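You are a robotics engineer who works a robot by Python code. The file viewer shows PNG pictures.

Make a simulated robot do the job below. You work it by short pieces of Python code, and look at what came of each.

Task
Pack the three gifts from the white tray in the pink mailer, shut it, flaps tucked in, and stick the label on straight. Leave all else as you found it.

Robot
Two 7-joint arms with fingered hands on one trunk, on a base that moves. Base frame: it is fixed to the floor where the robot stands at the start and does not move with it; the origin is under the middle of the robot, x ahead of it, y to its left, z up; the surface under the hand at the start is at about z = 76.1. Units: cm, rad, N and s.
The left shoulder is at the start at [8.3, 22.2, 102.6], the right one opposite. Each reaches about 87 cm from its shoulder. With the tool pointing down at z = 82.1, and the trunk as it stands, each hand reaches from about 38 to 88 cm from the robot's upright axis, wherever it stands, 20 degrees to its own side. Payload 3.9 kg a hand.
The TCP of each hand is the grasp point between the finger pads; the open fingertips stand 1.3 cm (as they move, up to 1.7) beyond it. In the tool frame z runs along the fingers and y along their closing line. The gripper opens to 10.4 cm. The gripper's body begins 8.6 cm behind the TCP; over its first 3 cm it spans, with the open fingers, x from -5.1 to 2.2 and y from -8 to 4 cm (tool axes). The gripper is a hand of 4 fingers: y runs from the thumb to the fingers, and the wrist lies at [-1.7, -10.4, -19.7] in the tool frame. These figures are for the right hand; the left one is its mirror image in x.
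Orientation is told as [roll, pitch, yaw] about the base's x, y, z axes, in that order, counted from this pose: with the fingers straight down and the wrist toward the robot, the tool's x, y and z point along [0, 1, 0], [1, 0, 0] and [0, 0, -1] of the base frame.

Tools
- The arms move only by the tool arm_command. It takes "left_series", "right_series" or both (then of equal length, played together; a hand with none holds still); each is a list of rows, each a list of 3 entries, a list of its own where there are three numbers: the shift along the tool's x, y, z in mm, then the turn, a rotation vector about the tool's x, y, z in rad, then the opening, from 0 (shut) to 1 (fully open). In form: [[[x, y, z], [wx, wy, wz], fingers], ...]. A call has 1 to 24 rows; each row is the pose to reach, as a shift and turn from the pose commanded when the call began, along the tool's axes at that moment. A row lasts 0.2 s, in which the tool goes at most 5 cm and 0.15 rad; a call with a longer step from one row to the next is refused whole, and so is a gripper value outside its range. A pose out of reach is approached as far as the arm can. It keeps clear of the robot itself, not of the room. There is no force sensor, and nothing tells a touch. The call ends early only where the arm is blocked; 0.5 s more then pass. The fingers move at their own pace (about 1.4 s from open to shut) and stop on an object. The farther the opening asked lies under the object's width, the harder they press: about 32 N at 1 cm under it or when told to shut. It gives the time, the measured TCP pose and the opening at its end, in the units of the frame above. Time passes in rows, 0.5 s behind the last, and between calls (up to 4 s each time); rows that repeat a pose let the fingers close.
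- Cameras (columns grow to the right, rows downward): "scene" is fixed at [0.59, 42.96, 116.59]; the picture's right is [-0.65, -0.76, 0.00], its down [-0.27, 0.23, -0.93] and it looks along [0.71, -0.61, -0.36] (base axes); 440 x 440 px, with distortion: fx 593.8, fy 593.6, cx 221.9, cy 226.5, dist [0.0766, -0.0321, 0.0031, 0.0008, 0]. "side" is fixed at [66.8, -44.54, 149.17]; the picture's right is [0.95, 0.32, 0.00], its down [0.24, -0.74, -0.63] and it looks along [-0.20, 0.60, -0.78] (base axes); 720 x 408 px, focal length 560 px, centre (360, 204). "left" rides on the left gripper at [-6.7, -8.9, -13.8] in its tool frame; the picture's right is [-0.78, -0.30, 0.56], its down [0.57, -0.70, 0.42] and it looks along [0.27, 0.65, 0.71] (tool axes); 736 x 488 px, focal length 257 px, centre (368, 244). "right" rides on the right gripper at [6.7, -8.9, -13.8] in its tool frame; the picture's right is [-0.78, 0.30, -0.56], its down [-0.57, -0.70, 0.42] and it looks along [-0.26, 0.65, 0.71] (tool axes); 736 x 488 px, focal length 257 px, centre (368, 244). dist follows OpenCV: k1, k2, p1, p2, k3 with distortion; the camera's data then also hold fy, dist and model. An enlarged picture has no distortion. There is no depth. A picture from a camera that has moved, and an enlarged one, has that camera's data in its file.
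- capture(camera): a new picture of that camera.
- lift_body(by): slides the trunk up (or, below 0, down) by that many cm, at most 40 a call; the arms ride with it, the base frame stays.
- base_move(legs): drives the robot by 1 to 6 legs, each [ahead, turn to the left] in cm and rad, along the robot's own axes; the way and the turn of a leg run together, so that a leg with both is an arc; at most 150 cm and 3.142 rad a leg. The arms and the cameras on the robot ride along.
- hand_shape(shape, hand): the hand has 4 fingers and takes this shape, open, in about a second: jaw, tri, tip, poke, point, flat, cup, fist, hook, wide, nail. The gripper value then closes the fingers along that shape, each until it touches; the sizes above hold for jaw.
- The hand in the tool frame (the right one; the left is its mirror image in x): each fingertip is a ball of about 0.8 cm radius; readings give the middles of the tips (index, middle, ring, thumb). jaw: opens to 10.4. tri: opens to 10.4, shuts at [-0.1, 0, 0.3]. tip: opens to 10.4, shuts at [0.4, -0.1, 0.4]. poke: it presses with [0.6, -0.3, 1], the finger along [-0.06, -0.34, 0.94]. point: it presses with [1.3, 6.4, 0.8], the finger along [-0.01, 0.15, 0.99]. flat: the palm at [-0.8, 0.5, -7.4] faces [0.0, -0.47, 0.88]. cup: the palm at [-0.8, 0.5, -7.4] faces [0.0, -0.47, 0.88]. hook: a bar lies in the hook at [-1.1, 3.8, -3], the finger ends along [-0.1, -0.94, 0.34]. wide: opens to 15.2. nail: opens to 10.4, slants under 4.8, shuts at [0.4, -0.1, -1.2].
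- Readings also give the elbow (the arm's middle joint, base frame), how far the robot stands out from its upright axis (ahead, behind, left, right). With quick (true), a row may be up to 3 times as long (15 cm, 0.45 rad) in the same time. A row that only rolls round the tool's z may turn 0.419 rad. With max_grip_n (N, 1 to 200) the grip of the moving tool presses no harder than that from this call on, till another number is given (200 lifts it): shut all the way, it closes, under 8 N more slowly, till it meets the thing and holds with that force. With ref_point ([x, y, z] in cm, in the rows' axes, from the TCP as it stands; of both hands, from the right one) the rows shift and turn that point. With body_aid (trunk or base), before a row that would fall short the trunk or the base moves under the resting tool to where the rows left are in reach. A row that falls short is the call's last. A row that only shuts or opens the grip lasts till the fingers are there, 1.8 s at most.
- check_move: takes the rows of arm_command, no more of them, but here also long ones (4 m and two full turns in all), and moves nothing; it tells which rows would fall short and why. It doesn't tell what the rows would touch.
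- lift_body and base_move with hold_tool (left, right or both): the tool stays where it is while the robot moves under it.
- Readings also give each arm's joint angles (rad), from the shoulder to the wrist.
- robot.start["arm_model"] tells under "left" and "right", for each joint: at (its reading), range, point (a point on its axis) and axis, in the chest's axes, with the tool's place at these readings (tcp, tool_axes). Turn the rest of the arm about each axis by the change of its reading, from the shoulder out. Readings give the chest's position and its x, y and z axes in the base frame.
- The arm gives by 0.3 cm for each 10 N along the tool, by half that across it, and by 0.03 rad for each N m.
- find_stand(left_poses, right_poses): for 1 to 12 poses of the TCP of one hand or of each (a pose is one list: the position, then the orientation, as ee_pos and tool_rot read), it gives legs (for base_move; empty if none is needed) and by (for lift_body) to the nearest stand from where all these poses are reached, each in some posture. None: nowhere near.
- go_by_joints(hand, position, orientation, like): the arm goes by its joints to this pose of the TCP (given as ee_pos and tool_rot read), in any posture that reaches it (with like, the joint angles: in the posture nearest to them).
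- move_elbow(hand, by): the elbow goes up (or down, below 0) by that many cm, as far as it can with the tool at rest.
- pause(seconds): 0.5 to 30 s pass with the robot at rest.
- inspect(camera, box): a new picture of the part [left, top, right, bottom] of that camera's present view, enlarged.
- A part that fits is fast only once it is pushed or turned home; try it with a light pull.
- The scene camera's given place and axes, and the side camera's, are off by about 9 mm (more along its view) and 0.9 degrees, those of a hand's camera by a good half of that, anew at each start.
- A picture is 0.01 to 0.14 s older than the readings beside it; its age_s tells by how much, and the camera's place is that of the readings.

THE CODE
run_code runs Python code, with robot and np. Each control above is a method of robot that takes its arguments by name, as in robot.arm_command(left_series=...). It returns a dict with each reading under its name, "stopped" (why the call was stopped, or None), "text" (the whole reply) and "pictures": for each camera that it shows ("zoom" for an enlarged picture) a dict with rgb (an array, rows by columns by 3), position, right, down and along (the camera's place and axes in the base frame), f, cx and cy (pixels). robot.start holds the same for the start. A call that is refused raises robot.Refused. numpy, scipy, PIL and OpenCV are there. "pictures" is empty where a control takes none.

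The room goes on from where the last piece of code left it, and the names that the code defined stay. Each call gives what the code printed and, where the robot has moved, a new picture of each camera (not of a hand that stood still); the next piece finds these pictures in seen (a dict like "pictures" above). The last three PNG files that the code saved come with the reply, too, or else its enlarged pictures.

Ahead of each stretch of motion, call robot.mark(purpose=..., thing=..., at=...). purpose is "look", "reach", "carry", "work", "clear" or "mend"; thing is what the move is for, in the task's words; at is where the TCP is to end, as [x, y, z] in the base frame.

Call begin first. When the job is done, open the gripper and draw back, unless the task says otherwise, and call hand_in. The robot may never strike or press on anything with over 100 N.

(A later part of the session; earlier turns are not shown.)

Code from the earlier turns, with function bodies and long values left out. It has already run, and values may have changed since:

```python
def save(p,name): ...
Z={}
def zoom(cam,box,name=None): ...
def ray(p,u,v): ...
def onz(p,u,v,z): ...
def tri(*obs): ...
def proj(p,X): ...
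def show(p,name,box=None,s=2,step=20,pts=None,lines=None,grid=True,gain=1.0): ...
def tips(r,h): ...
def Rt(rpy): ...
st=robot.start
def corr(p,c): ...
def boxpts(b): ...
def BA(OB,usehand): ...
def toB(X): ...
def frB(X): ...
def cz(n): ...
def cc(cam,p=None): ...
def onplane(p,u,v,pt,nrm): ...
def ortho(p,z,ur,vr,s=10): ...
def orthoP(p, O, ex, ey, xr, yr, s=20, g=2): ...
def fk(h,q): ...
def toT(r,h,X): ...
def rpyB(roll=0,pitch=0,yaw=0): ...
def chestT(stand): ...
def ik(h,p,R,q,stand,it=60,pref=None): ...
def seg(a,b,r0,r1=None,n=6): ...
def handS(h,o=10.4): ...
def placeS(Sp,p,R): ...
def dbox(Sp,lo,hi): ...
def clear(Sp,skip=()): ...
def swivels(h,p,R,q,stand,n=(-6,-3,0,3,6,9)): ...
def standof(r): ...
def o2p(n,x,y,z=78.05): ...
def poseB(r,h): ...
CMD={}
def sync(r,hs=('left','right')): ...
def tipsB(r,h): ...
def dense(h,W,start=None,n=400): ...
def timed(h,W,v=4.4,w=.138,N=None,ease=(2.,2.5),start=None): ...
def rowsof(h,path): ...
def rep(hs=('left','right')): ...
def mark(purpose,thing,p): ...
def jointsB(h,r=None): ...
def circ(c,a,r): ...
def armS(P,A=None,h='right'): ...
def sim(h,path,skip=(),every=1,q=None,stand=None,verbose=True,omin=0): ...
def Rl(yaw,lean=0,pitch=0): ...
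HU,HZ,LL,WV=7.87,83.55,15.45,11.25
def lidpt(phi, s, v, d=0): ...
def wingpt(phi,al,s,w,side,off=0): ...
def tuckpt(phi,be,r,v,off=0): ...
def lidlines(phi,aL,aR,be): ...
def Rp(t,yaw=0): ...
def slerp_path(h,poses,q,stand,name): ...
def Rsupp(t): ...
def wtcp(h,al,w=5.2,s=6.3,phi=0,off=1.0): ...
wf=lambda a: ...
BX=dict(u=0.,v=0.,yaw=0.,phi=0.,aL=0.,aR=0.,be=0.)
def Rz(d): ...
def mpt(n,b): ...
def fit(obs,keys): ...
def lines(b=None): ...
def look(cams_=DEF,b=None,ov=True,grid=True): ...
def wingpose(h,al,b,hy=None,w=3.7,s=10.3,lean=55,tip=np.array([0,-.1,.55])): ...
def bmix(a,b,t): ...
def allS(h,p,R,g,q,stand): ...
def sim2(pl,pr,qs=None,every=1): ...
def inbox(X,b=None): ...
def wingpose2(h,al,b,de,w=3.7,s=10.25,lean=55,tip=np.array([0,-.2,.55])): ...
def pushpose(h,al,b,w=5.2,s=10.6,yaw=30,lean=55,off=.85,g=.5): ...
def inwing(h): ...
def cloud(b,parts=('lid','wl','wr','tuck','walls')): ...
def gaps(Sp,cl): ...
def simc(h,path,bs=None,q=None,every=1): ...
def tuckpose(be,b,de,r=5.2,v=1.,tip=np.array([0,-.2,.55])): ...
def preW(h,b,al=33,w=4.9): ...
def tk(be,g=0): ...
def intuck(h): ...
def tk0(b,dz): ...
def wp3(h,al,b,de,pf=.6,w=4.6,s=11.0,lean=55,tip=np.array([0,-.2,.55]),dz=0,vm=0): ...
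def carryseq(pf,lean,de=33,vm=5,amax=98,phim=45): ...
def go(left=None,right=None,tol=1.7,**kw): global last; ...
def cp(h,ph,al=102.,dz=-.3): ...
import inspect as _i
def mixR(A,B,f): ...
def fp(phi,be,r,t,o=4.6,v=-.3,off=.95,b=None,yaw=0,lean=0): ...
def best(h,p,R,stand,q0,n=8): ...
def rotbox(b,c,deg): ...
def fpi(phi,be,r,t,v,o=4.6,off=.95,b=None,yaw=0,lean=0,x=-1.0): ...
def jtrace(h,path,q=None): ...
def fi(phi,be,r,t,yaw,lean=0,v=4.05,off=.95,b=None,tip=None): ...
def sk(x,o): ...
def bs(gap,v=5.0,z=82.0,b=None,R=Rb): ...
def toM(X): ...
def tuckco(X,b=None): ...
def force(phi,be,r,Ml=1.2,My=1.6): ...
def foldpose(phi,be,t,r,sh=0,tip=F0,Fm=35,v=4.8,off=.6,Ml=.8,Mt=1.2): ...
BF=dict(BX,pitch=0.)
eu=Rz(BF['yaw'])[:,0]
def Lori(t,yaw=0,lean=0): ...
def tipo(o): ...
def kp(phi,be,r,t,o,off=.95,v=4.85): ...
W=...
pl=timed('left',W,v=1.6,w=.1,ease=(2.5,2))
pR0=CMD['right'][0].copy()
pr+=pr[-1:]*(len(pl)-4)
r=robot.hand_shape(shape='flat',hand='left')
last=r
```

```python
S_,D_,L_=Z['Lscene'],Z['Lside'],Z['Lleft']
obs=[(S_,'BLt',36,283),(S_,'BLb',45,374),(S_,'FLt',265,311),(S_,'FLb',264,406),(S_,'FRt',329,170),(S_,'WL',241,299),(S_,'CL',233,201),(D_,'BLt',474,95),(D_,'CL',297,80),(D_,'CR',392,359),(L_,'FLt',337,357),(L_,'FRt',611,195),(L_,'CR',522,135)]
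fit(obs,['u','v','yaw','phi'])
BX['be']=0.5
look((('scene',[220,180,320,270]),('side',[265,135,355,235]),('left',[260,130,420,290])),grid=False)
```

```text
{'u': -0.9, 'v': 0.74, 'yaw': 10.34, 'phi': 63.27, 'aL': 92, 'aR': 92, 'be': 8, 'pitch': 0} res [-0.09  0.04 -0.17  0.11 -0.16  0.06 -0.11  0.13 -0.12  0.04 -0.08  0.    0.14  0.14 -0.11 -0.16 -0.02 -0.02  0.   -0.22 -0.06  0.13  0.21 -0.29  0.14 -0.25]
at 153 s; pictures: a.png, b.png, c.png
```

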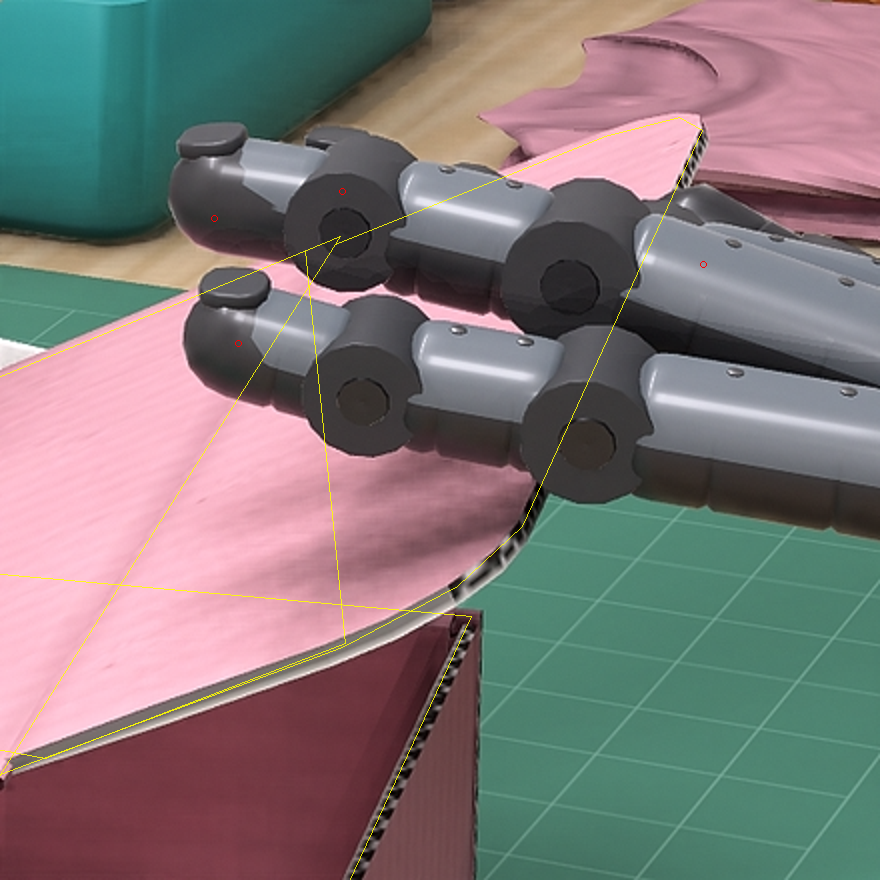

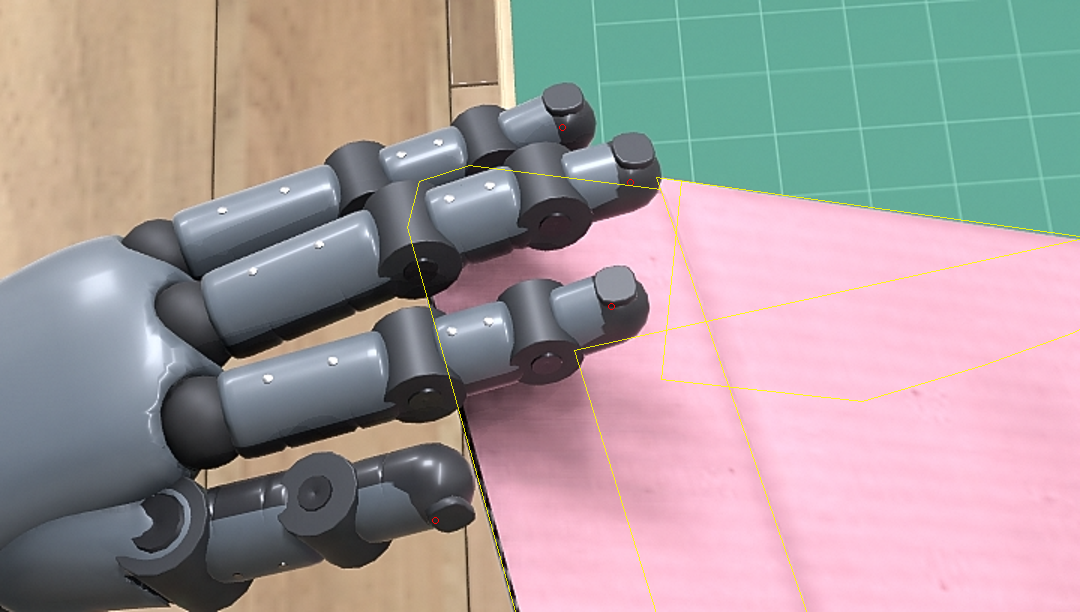

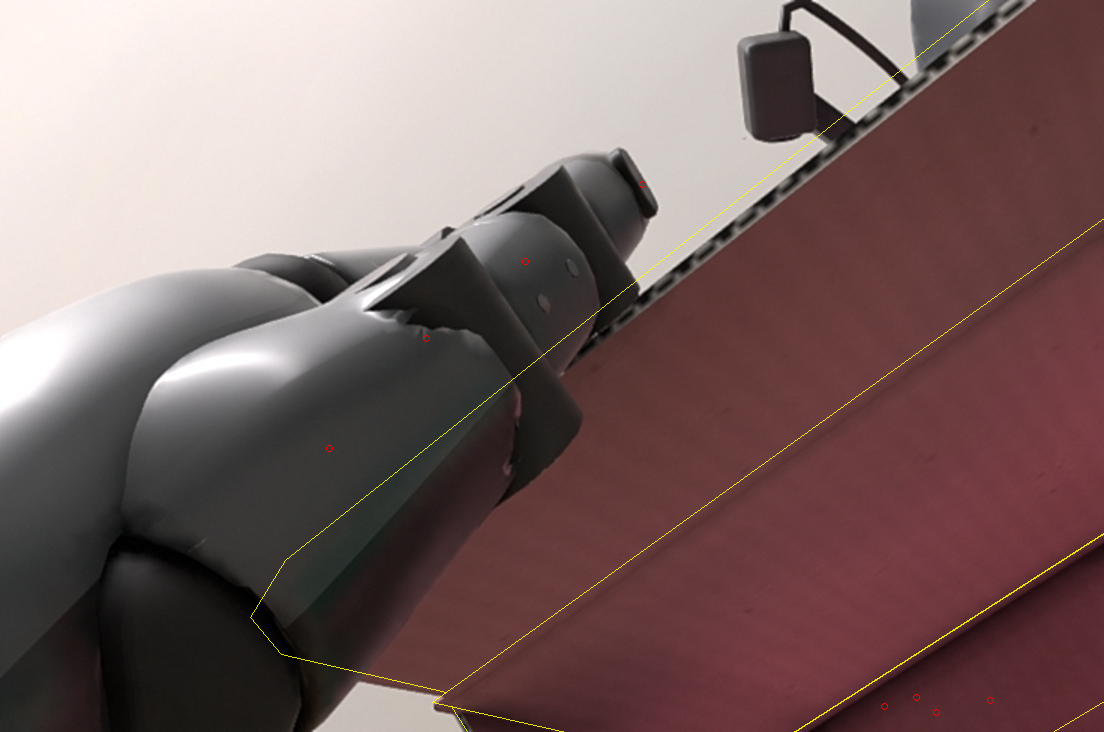

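```python
BX['be']=1.5;BF=dict(BX);eu=Rz(BF['yaw'])[:,0]
dd=np.array([0,.77,.64]);nn=np.array([0,-.64,.77])
pm,Rm_=poseB(last,'left')
for v in (0,2.5,5,7.5):
    e=(inbox(tuckpt(BX['phi'],BX['be'],6.75,v,.15))-pm)@Rm_;print(v,e,'d %.2f n %.2f'%(e@dd,e@nn))
# triangulate joints/tips from the two zooms
Sc,Sd=Z['Lscene'],Z['Lside']
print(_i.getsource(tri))
for nme,a,b in (('mid tip',(105,97),(418,120)),('ring tip',(115,170),(378,77)),('mid PIP',(292,128),(278,160)),('mid DIP',(174,103),(362,133)),('ring PIP',(300,205),(243,112))):
    X=toB(tri([(Sc,*a),(Sd,*b)]) if True else 0);e=(X-pm)@Rm_;print(nme,e,'d %.2f n %.2f'%(e@dd,e@nn))
```

```text
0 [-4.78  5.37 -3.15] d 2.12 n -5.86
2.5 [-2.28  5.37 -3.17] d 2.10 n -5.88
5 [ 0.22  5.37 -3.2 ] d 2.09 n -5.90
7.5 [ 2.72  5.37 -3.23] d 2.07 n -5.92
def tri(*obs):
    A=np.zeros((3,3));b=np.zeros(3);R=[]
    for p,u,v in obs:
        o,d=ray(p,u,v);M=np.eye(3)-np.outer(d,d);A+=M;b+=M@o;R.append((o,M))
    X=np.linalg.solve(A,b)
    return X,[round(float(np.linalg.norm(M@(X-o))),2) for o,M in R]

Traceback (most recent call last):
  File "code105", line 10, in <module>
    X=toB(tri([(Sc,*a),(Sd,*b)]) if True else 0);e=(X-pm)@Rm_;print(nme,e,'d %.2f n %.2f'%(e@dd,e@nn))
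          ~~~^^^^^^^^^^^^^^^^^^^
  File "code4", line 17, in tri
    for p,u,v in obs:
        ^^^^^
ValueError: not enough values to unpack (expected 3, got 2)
at 153 s; pictures: none, as the robot has not moved
```

```python
for nme,a,b in (('mid tip',(106,98),(418,120)),('ring tip',(114,170),(378,77)),('mid PIP',(292,120),(274,156)),('mid DIP',(178,100),(361,130)),('ring PIP',(302,200),(243,120))):
    X,res=tri((Sc,*a),(Sd,*b));X=toB(X);e=(X-pm)@Rm_;print(nme,e,'d %.2f n %.2f'%(e@dd,e@nn),res)
def flatS():
    Sp=[]
    for x0,x1,dt in((-1.0,-1.64,5.9),(1.1,1.2,7.1),(3.2,3.8,6.0)):
        P=lambda x,d,n=-7.6:np.array([x,0,0])+dd*d+nn*n
        Sp+=[seg(P(x1,dt),P((x0+x1)/2,1.4),.85,1.05,6),seg(P((x0+x1)/2,1.4),P(x0,-3,-7.8),1.05,1.2,5)]
    Sp+=[seg([-4.2,5.2,-4.3],[-4,2,-6.3],1,1.2,4),seg([-4,2,-6.3],[-2,-2.5,-9.5],1.4,2,4)]
    for x in(-.3,3): Sp.append(seg([x,1.8,-8.7],[x,-4.5,-13],1.8,2.6))
    Sp+=[seg([1.7,-6,-14],[1.7,-10.4,-19.7],3.6,5.2,4),seg([-6.7,-8.9,-13.8],[-7,-9.7,-14.8],1.9,1.9,2),seg([-7,-9.7,-14.8],[-1.5,-7.5,-16],.8)]
    return np.vstack(Sp)
FS=flatS()
def tablegap(S):
    du=np.maximum(-13-S[:,0],0);dz=np.maximum(S[:,2]-76.15,0)+np.maximum(72-S[:,2],0)*0
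    return float((np.hypot(du,dz)-S[:,3]).min())
def ep(phi,be,t,d=2.9,n=-6.6,v=4.9,b=None):
    R=Lori(t,0,-.5);return inbox(tuckpt(phi,be,6.75,v,.1),b or BF)-R@(dd*d+nn*n),R
for dzt in (0,-9):
  st_=list(standof(last));st_[3]+=dzt;q=np.array(last['left_joint angles'])
  for phi,be,t in ((63,2,70),(64,8,88),(63,20,98),(61,35,100),(59,50,100),(56,70,98),(53,85,95),(52,95,95)):
    p,R=ep(phi,be,t);q,e,P=ik('left',p,R,q,st_,60);S=placeS(FS,p,R);Sa=armS(P,fk('left',q)[3]@chestT(st_)[1].T,'left')
    print(dzt,phi,be,t,p,'e%.1f'%e,q,P[3].round(0),P[5].round(0),gaps(S,cloud(dict(BF,phi=phi,be=be),('tuck','walls'))),'table %.1f %.1f'%(tablegap(S),tablegap(Sa)))
```

```text
mid tip [ 1.09 10.53 -1.73] d 7.00 n -8.07 [0.08, 0.08]
ring tip [ 4.02  9.38 -1.8 ] d 6.08 n -7.39 [0.03, 0.03]
mid PIP [ 0.99  7.39 -5.23] d 2.34 n -8.75 [0.02, 0.02]
mid DIP [ 1.06  9.43 -3.22] d 5.20 n -8.51 [0.05, 0.05]
ring PIP [ 3.77  6.14 -5.04] d 1.50 n -7.81 [0.1, 0.1]
0 63 2 70 [-12.74   3.54  86.34] e0.0 [-0.26  0.64 -0.93  1.58 -2.09 -1.24  2.48] [-55.  21. 103.] [-35.   1.  83.] {'tuck': -0.1, 'walls': 9.5} table 12.3 17.5
0 64 8 88 [-11.03   3.85  85.94] e0.0 [-0.11  0.48 -0.92  1.21 -2.28 -1.55  2.66] [-49.  18. 100.] [-31.   2.  76.] {'tuck': -0.1, 'walls': 7.6} table 8.4 13.1
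0 63 20 98 [-10.13   4.02  85.54] e0.0 [-0.    0.36 -0.89  0.94 -2.36 -1.75  2.76] [-46.  16.  99.] [-28.   3.  72.] {'tuck': -0.1, 'walls': 6.3} table 6.0 10.3
0 61 35 100 [-9.71  4.09 84.64] e0.0 [ 0.04  0.3  -0.87  0.81 -2.38 -1.82  2.81] [-44.  14.  99.] [-27.   3.  71.] {'tuck': -0.1, 'walls': 5.5} table 4.8 9.6
0 59 50 100 [-9.15  4.2  83.61] e0.0 [ 0.07  0.26 -0.86  0.7  -2.38 -1.85  2.85] [-43.  13.  99.] [-27.   3.  70.] {'tuck': -0.1, 'walls': 4.7} table 3.7 9.2
0 56 70 98 [-8.04  4.4  82.36] e0.0 [ 0.11  0.22 -0.85  0.62 -2.37 -1.84  2.88] [-41.  13.  99.] [-26.   3.  69.] {'tuck': -0.1, 'walls': 3.4} table 2.3 8.7
0 53 85 95 [-6.97  4.59 81.75] e0.0 [ 0.11  0.23 -0.85  0.64 -2.35 -1.78  2.88] [-41.  13.  99.] [-26.   3.  70.] {'tuck': -0.0, 'walls': 2.2} table 1.6 8.3
0 52 95 95 [-6.    4.77 81.3 ] e0.0 [ 0.14  0.19 -0.83  0.55 -2.35 -1.79  2.91] [-40.  12.  99.] [-25.   3.  69.] {'tuck': -0.0, 'walls': 1.1} table 0.5 7.4
-9 63 2 70 [-12.74   3.54  86.34] e0.0 [-0.34  0.77 -0.87  1.92 -2.   -1.13  2.29] [-57.  24.  97.] [-35.   1.  83.] {'tuck': -0.1, 'walls': 9.5} table 12.3 17.0
-9 64 8 88 [-11.03   3.85  85.94] e0.0 [-0.2   0.65 -0.88  1.63 -2.22 -1.38  2.49] [-53.  22.  94.] [-31.   2.  76.] {'tuck': -0.1, 'walls': 7.6} table 8.4 12.5
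-9 63 20 98 [-10.13   4.02  85.54] e0.0 [-0.11  0.57 -0.87  1.44 -2.32 -1.55  2.58] [-50.  21.  92.] [-28.   3.  72.] {'tuck': -0.1, 'walls': 6.3} table 6.0 9.5
-9 61 35 100 [-9.71  4.09 84.64] e0.0 [-0.08  0.53 -0.87  1.35 -2.35 -1.6   2.61] [-49.  20.  92.] [-27.   3.  71.] {'tuck': -0.1, 'walls': 5.5} table 4.8 8.7
-9 59 50 100 [-9.15  4.2  83.61] e0.0 [-0.06  0.5  -0.87  1.29 -2.35 -1.61  2.64] [-48.  19.  91.] [-27.   3.  70.] {'tuck': -0.1, 'walls': 4.7} table 3.7 8.2
-9 56 70 98 [-8.04  4.4  82.36] e0.0 [-0.04  0.48 -0.86  1.25 -2.33 -1.59  2.66] [-47.  19.  91.] [-26.   3.  69.] {'tuck': -0.1, 'walls': 3.4} table 2.3 7.7
-9 53 85 95 [-6.97  4.59 81.75] e0.0 [-0.03  0.49 -0.86  1.25 -2.31 -1.54  2.65] [-47.  19.  91.] [-26.   3.  70.] {'tuck': -0.0, 'walls': 2.2} table 1.6 7.4
-9 52 95 95 [-6.    4.77 81.3 ] e0.0 [-0.01  0.47 -0.85  1.21 -2.3  -1.54  2.67] [-46.  19.  91.] [-25.   3.  69.] {'tuck': -0.0, 'walls': 1.1} table 0.5 6.5
at 153 s; pictures: none, as the robot has not moved
```

```python
cl=cloud(dict(BF,phi=52,be=30));q=np.array(last['right_joint angles'])
for dzt in (0,-3,-6,-9):
    st_=list(standof(last));st_[3]+=dzt
    q,e,P,Sa,Sh=allS('right',*CMD['right'],q,st_);print(dzt,q,P[3].round(0),gaps(Sa,cl))
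path=[(*ep(*k),1) for k in ((63,2,70),(64,8,88),(63,20,98),(61,35,100),(59,50,100),(56,70,98),(53,85,95),(52,93,93))]
r=robot.check_move(left_series=rowsof('left',path));print(r['text'][:400])
```

```text
0 [ 1.23  0.35 -2.    0.97  0.28  0.28  2.12] [ -8. -32. 117.] {'lid': 2.0, 'wl': 20.4, 'wr': 2.0, 'tuck': 5.0, 'walls': 5.8}
-3 [ 1.3   0.42 -2.    1.09  0.26  0.24  2.16] [ -7. -33. 117.] {'lid': 2.2, 'wl': 20.4, 'wr': 2.2, 'tuck': 5.3, 'walls': 5.7}
-6 [ 1.37  0.47 -2.02  1.18  0.26  0.22  2.21] [ -7. -34. 117.] {'lid': 2.3, 'wl': 20.4, 'wr': 2.3, 'tuck': 5.5, 'walls': 5.7}
-9 [ 1.45  0.52 -2.03  1.27  0.26  0.21  2.26] [ -6. -34. 116.] {'lid': 2.5, 'wl': 20.4, 'wr': 2.5, 'tuck': 5.8, 'walls': 5.7}
every row is in reach
left fingertips at the last pose, as now bent (base frame): [[49.0, -2.3, 90.4], [47.7, 0.1, 91.6], [46.2, 2.3, 90.3], [48.5, -5.7, 86.5]]
at 155 s; pictures: scene, side
```

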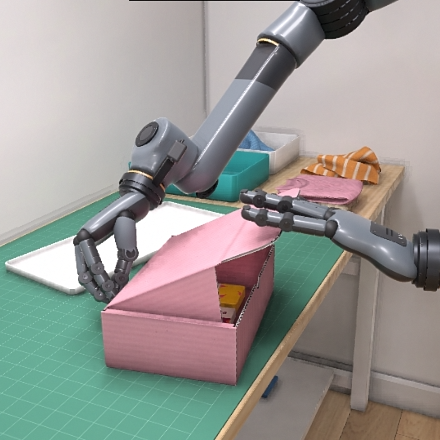

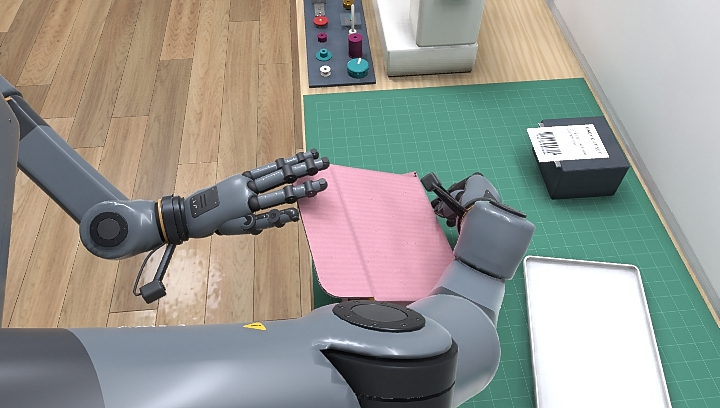

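```python
mark('reach','front flap of the mailer (trunk down, hands held)',CMD['left'][0])
r=robot.lift_body(by=-10,hold_tool='both');last=r
print({k:r[k] for k in r if k not in st and 'allow a turn' not in k},r['stopped']);rep()
look((('scene',[80,150,340,400]),('side',[235,125,485,325])),grid=False)
```

```text
{} None
t 157.1 left tcp [-14.39   3.19  87.45] err [ 0.25  0.13 -0.28] [-0.04  0.17 -0.1 ] open 0.01 q [-0.52, 0.81, -0.817, 2.244, -1.634, -0.894, 1.897] elbow [-61.51  23.4   97.97]
  tipsT [[-1.6, 9.39, -2.27], [1.11, 10.56, -1.84], [3.76, 9.39, -1.92], [-4.18, 5.55, -4.72]] 
  tipsB [[-10.01, 2.38, 96.17], [-9.42, 5.24, 96.79], [-10.66, 7.71, 95.92], [-13.82, -0.91, 94.76]]
t 157.1 right tcp [ 7.3   7.54 82.41] err [ 0.18  0.06 -0.04] [0.02 0.03 0.07] open 0.0 q [1.478, 0.525, -2.044, 1.281, 0.265, 0.216, 2.269] elbow [ -5.58 -34.53 115.87]
  tipsT [[0.79, 0.38, 0.32], [-1.08, 0.55, 0.46], [-2.99, 0.35, 0.04], [-0.26, 0.21, 0.01]] 
  tipsB [[7.01, 8.41, 82.6], [8.09, 7.45, 81.38], [9.15, 6.0, 80.61], [7.59, 7.53, 82.24]]
  stand [-47.98 -15.65   0.2  116.9 ]
at 158 s; pictures: scene, side, a.png, b.png
```

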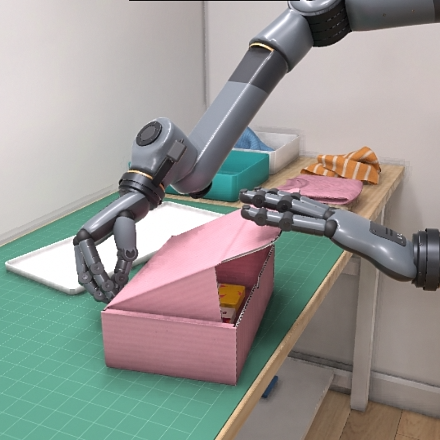

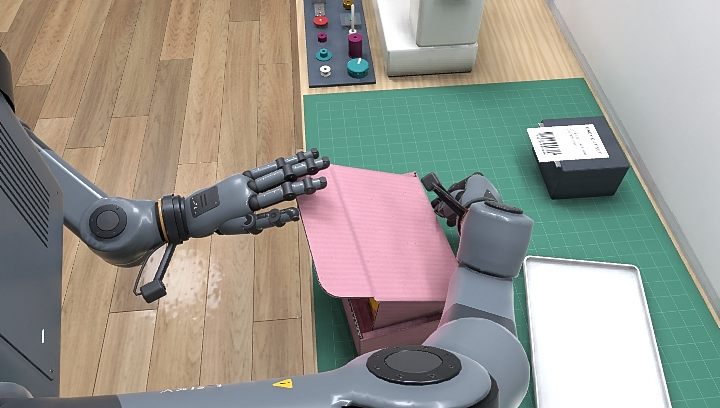

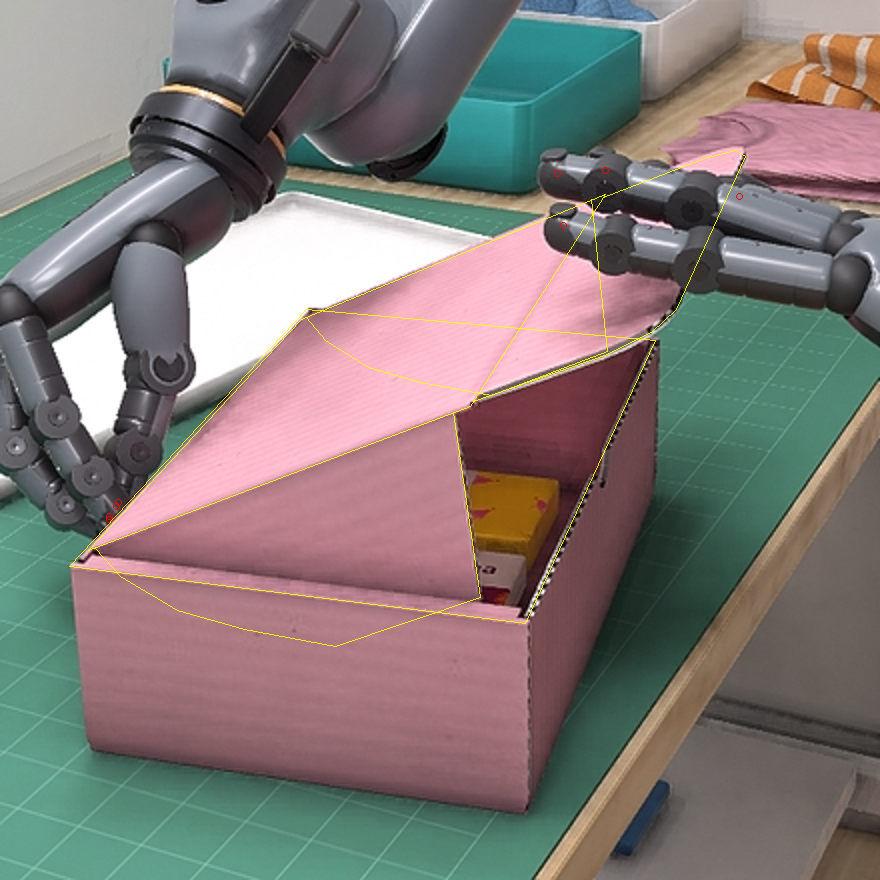

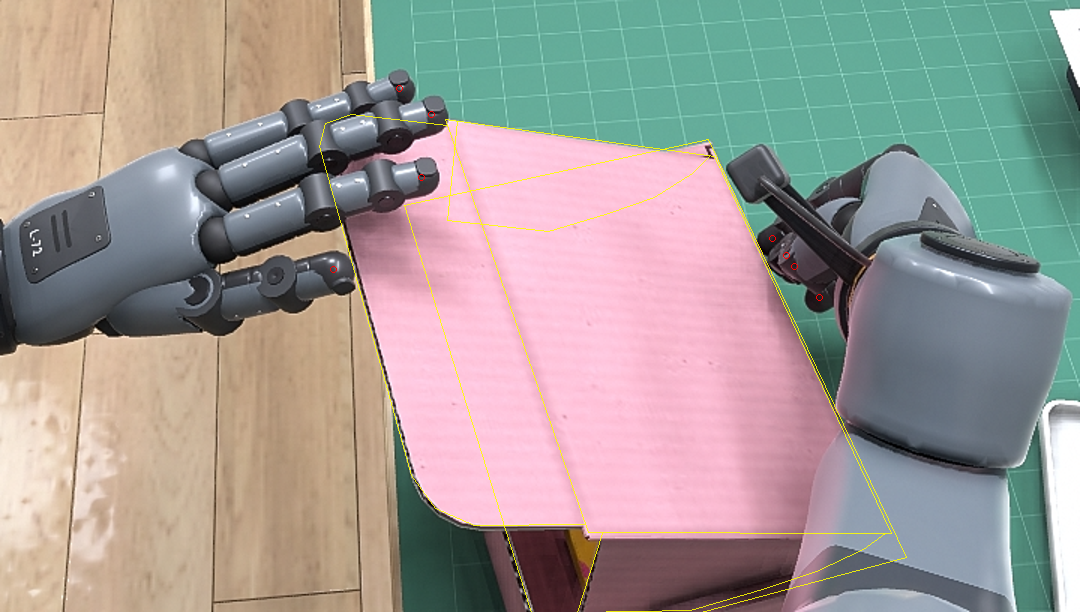

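```python
def epc(phi,be,t,Fm,d=2.9,n=-6.6,Ml=.4,steep=0):
    p,R=ep(phi,be,t,d,n)
    X=tuckpt(phi,be,6.75,0)-np.array([HU,0,HZ]);a=np.arctan2(X[2],-X[0])+np.radians(steep)+(Ml/max(Fm,5)/.21 if Fm>5 else .6)
    F=Rz(BF['yaw'])@np.array([np.cos(a),0,-np.sin(a)])*Fm
    Ft=F@R;dl=R@(Ft/np.array([66,66,33]))+R@nn*(Ft@nn)/42
    return p+dl-np.array([.2,.1,-.2]),R,1
K=[(63,1.5,68,0,2.6,-6.2),(63.5,3,85,1,2.9,-6.5),(64.5,9,92,12),(64,18,97,31),(62.5,30,100,40),(61,44,100,43)]
W=[epc(*k) for k in K]
for w in W: print(w[0])
pl=timed('left',W,v=.8,w=.11);print(len(pl))
# right hand follows the load
pR0=CMD['right'][0].copy();Fk=np.array([0]+[k[3] for k in K]);Pk=np.array([CMD['left'][0]]+[w[0] for w in W])
sk_=np.r_[0,np.cumsum(np.linalg.norm(np.diff(Pk,axis=0),axis=1))];sp=np.r_[0,np.cumsum(np.linalg.norm(np.diff([CMD['left'][0]]+[c[0] for c in pl],axis=0),axis=1))][1:]
Fr=np.interp(sp/sp[-1],sk_/sk_[-1],Fk);print(Fr.round(0))
pr=[(pR0-eu*f/43*1.5+[0,0,-.2*f/43],CMD['right'][1],0) for f in Fr]
r=robot.check_move(left_series=rowsof('left',pl),right_series=rowsof('right',pr));print(r['text'][:100])
if 'fall short' not in r['text']:
    mark('work','front flap of the mailer: fold it',pl[-1][0])
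    go(left=pl,right=pr,tol=3)
    BX.update(be=44,phi=61)
    print(toM(tipsB(last,'right')))
    look((('scene',[80,150,340,400]),('side',[235,125,485,325]),('left',None)),grid=True)
```

```text
[-13.09   3.41  87.06]
[-11.32   3.73  86.75]
[-10.38   3.9   85.81]
[-9.11  4.13 85.01]
[-8.26  4.28 84.29]
[-7.72  4.38 83.18]
15
[ 0.  0.  0.  0.  0.  1.  2.  8. 16. 25. 33. 39. 42. 43. 43.]
every row is in reach
left fingertips at the last pose, as now bent (base frame): [[46.9, -3.9, 91.9
t 163.4 left tcp [-7.78  4.28 83.05] err [-0.07 -0.1  -0.13] [ 0.26 -0.84 -0.32] open 0.01 q [-0.012, 0.499, -0.876, 1.265, -2.33, -1.614, 2.639] elbow [-46.42  19.68  90.28]
  tipsT [[-1.67, 9.52, -2.37], [1.16, 10.39, -1.76], [3.9, 9.8, -2.61], [-4.18, 5.55, -4.72]] 
  tipsB [[-11.56, 1.91, 91.95], [-11.61, 4.77, 92.93], [-12.78, 7.36, 92.2], [-12.69, -0.81, 87.6]]
t 163.4 right tcp [ 6.23  7.23 82.48] err [0.59 0.02 0.23] [ 0.05 -0.34 -0.32] open 0.0 q [1.468, 0.559, -2.025, 1.347, 0.25, 0.169, 2.258] elbow [ -5.74 -35.49 116.24]
  tipsT [[0.73, 0.29, 0.37], [-1.09, 0.71, 0.48], [-2.84, 0.07, 0.08], [-0.28, 0.3, 0.06]] 
  tipsB [[5.9, 8.02, 82.6], [7.14, 7.25, 81.43], [7.78, 5.59, 80.75], [6.58, 7.29, 82.26]]
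  stand [-47.99 -15.68   0.2  116.89]
[[ 7.99  5.94 82.6 ]
 [ 9.08  4.96 81.43]
 [ 9.41  3.21 80.75]
 [ 8.53  5.09 82.26]]
at 164 s; pictures: scene, right, left, side, a.png, b.png, c.png
```

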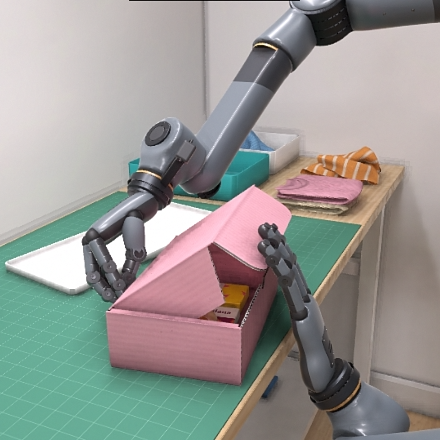

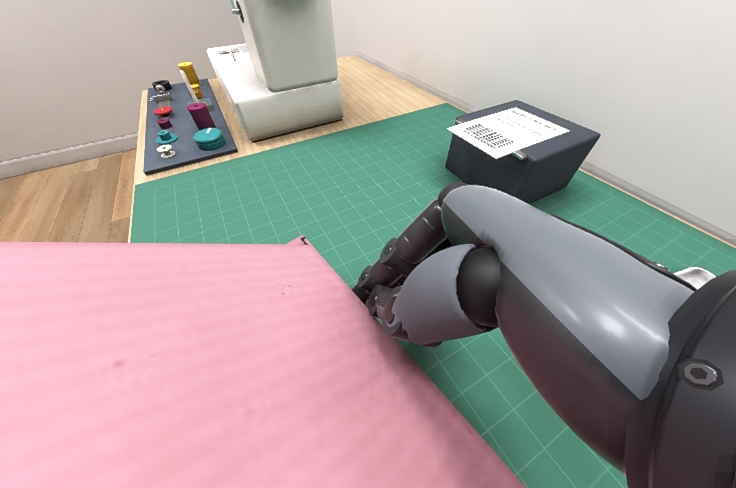

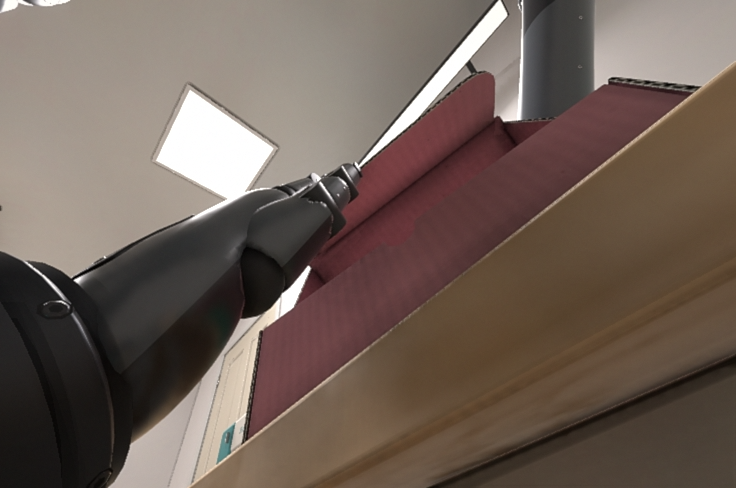

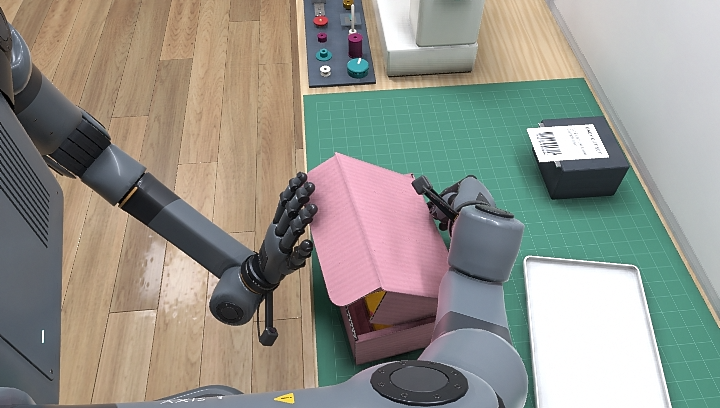

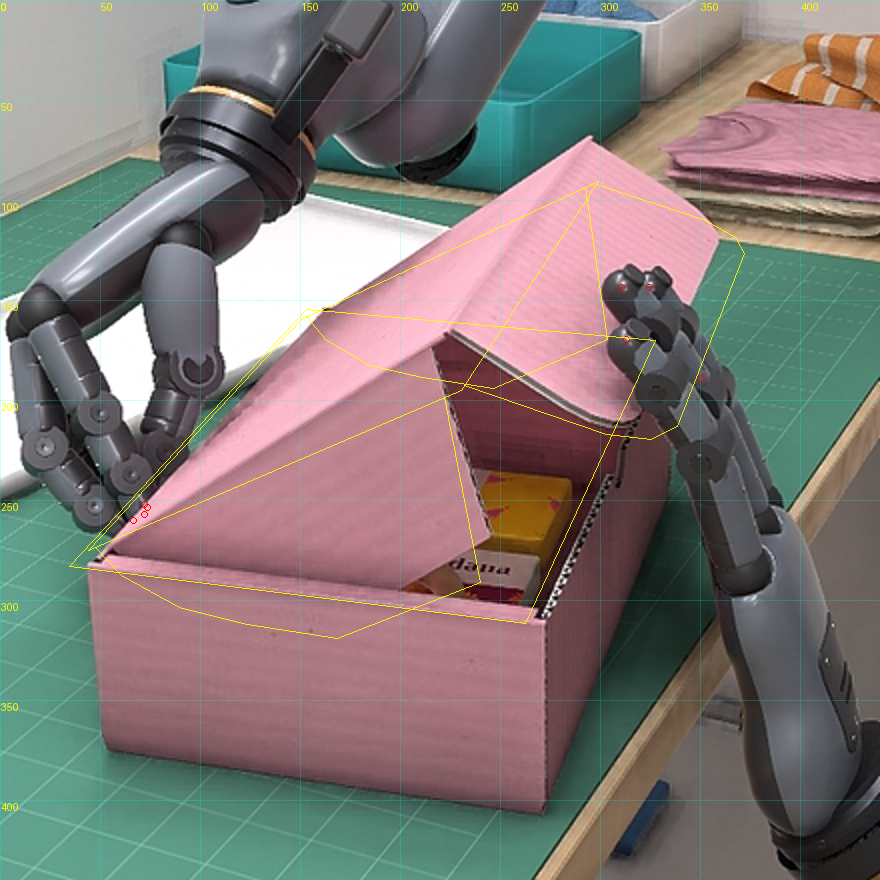

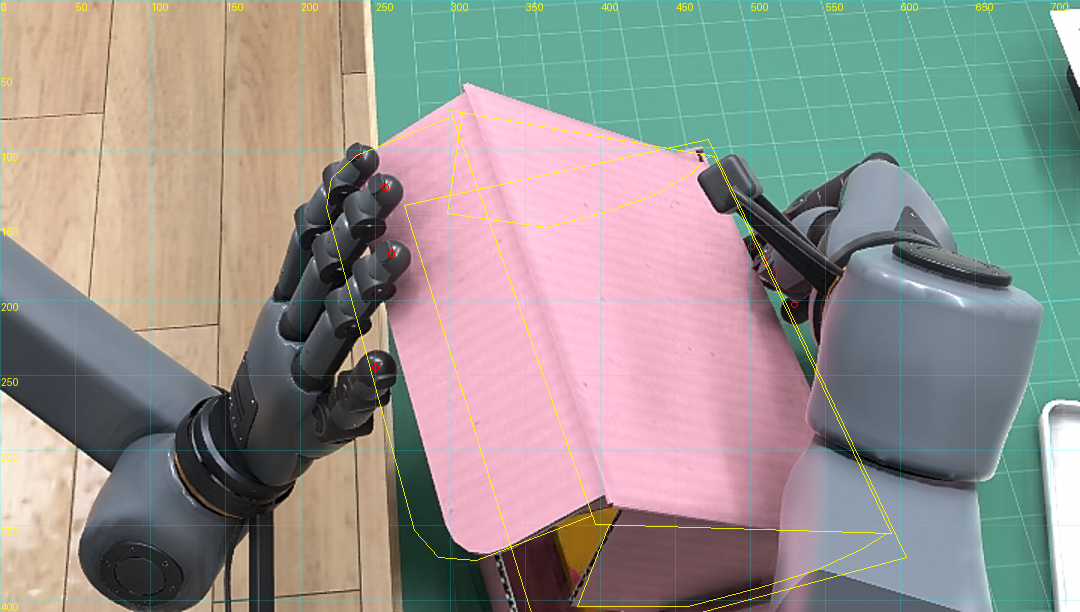

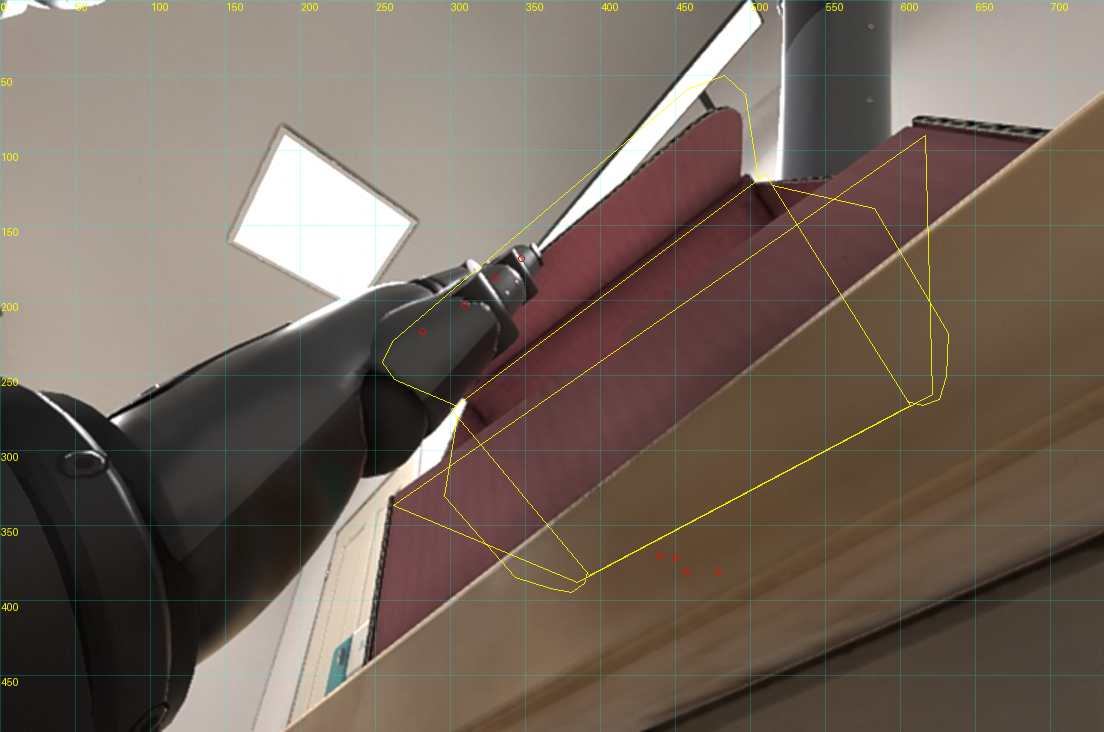

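```python
S_,D_,L_=Z['Lscene'],Z['Lside'],Z['Lleft']
obs=[(S_,'BLt',44,283),(S_,'BLb',53,374),(S_,'FLt',274,310),(S_,'FLb',272,406),(S_,'WL',246,268),(S_,'CL',222,167),(S_,'CR',295,68),(D_,'BLt',468,98),(D_,'CL',311,55),(D_,'CR',406,335),(S_,'TR',359,120),(D_,'TR',298,349)]
BX.update(be=68,phi=52)
fit(obs,['u','v','yaw','phi','be'])
pm,Rm_=poseB(last,'left')
for v in (2.5,7.5):
    e=(inbox(tuckpt(BX['phi'],BX['be'],6.75,v,.15))-pm)@Rm_;print(v,e,'d %.2f n %.2f'%(e@dd,e@nn))
t=np.array(last['left_fingertips']);print(t@dd,t@nn)
look((('scene',[180,170,330,320]),('side',[255,135,455,325]),('left',None)),grid=False)
```

```text
{'u': -1.47, 'v': 0.34, 'yaw': 10.06, 'phi': 52.9, 'aL': 92, 'aR': 92, 'be': 65.7, 'pitch': 0} res [ 0.03 -0.06 -0.07 -0.   -0.13  0.07 -0.04  0.06 -0.01 -0.26  0.02 -0.06 -0.05  0.06 -0.07 -0.04 -0.13  0.07  0.11  0.01  0.02  0.09 -0.14  0.03]
2.5 [-2.5   7.53 -3.54] d 3.53 n -7.55
7.5 [ 2.5   7.52 -3.59] d 3.50 n -7.58
[5.81 6.87 5.88 1.25] [-7.92 -8.   -8.28 -7.19]
at 164 s; pictures: a.png, b.png, c.png
```

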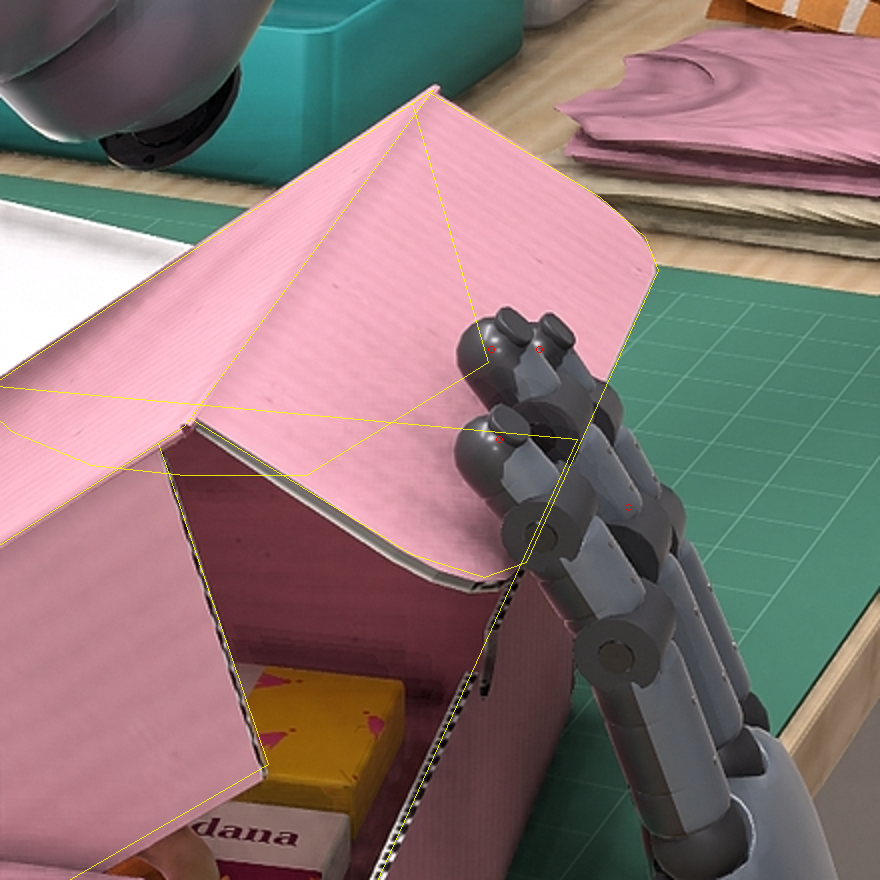

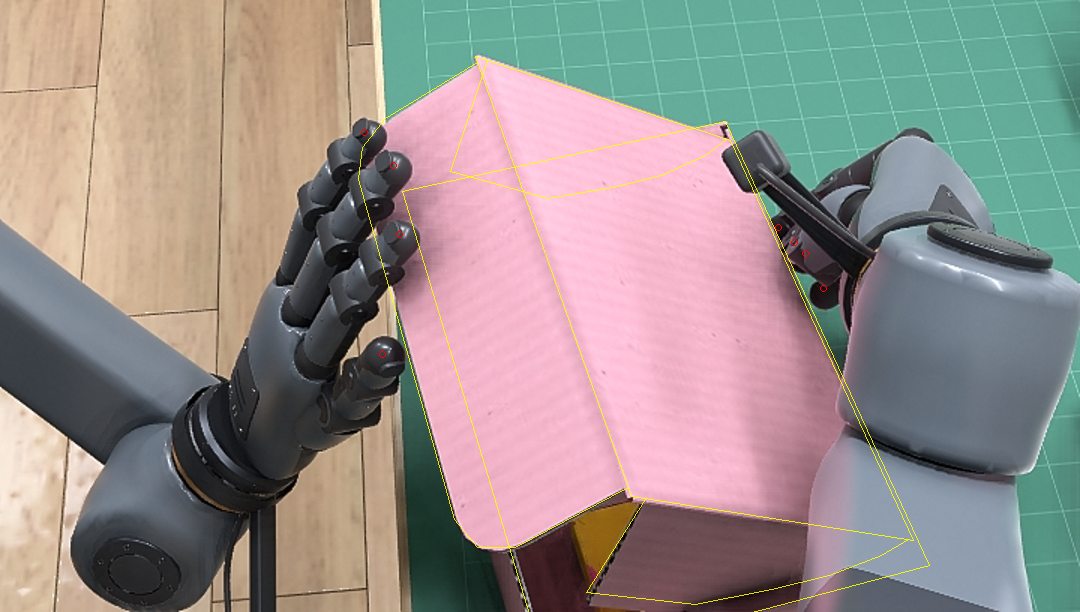

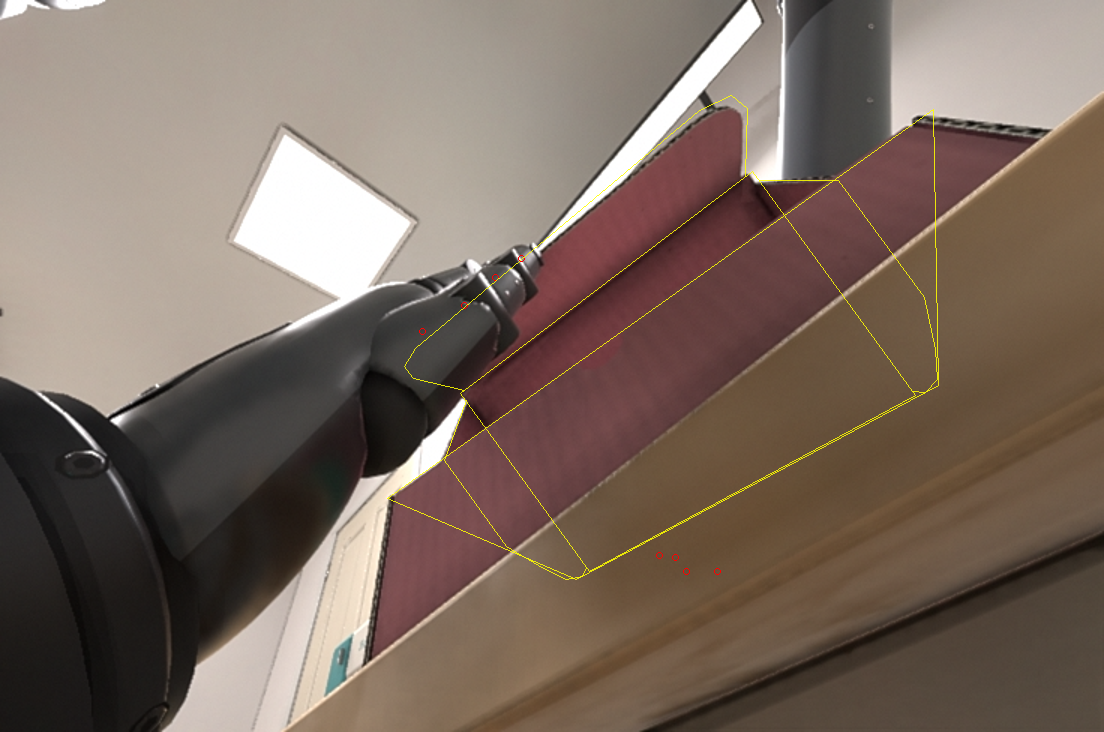

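```python
BF=dict(BX);eu=Rz(BF['yaw'])[:,0]
def Lori(t,yaw=0,lean=0): return Rz(10.2)@Rl(yaw,lean,-t)
eL=poseB(last,'left')[0]-CMD['left'][0]
def E(phi,be,t):
    R=Lori(t,0,-.5);return inbox(tuckpt(phi,be,6.75,4.95,.15),BF)-R@(dd*3.5-nn*7.56),R
off0=CMD['left'][0]-E(52.9,65.7,100)[0];print(off0)
def Fp(phi,be,t,r,dl,ex,down=0):
    R=Lori(t,0,-.5);th=np.radians(phi+be);nT=Rz(BF['yaw'])@np.array([np.cos(th),0,np.sin(th)])
    return inbox(tuckpt(phi,be,r,4.95,1.0),BF)-R@(dd*7.0-nn*(8.15+dl))+off0-nT*ex+[0,0,-down],R,1
W=[(E(53.5,78,96)[0]+off0,E(53.5,78,96)[1],1),(E(54,89,92)[0]+off0,E(54,89,92)[1],1),Fp(54.5,99,85,3.15,.45,.2),Fp(55,108,77,2.9,.75,.35)]
print(Fp(54,91,92,3.25,.2,0)[0])
for w,k in zip(W,((53.5,78),(54,89),(54.5,99),(55,108))):
    S=placeS(FS,w[0],w[1]);print(w[0],gaps(S,cloud(dict(BF,phi=k[0],be=k[1]),('tuck','walls'))),'table %.1f'%tablegap(S))
pl=timed('left',W,v=.8,w=.07);print(len(pl))
pR0=CMD['right'][0].copy();pr=timed('right',[(pR0-eu*.3,CMD['right'][1],0)],N=len(pl))
r=robot.check_move(left_series=rowsof('left',pl));print(r['text'][:60])
if 'fall short' not in r['text']:
    mark('work','front flap of the mailer: fold it',pl[-1][0])
    go(left=pl,right=pr,tol=3)
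    BX.update(be=108,phi=55)
    look((('scene',[80,150,340,400]),('side',[235,125,485,375]),('left',None)),grid=True)
```

```text
[0.14 0.17 0.21]
[-7.1   4.5  80.09]
[-7.46  4.43 81.47] {'tuck': -0.9, 'walls': 1.9} table 1.7
[-7.08  4.49 80.14] {'tuck': -0.9, 'walls': 1.0} table 1.2
[-7.74  4.38 79.23] {'tuck': -0.9, 'walls': 0.8} table 2.1
[-8.52  4.24 78.7 ] {'tuck': -0.9, 'walls': 0.8} table 3.1
10
every row is in reach
left fingertips at the last pose, as n
t 166.0 left tcp [-8.52  4.21 78.54] err [ 0.01 -0.03 -0.16] [ 0.53 -1.2  -0.22] open 0.01 q [-0.157, 0.597, -0.888, 1.489, -2.154, -1.283, 2.536] elbow [-51.39  21.01  91.48]
  tipsT [[-1.56, 9.3, -2.14], [1.15, 10.77, -2.24], [3.88, 9.7, -2.33], [-4.18, 5.55, -4.72]] 
  tipsB [[-8.46, 2.6, 88.08], [-8.7, 5.3, 89.54], [-9.46, 7.95, 88.53], [-11.27, -0.51, 84.92]]
t 166.0 right tcp [ 5.85  7.08 82.35] err [ 0.5  -0.07  0.1 ] [ 0.13 -0.34 -0.26] open 0.0 q [1.466, 0.565, -2.021, 1.365, 0.246, 0.155, 2.255] elbow [ -6.06 -35.47 115.8 ]
  tipsT [[0.71, 0.13, 0.38], [-1.09, 0.71, 0.48], [-2.84, 0.07, 0.08], [-0.28, 0.3, 0.06]] 
  tipsB [[5.4, 7.76, 82.45], [6.76, 7.11, 81.3], [7.4, 5.45, 80.62], [6.19, 7.14, 82.13]]
  stand [-47.99 -15.68   0.2  116.85]
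at 166 s; pictures: scene, right, left, side, a.png, b.png, c.png
```

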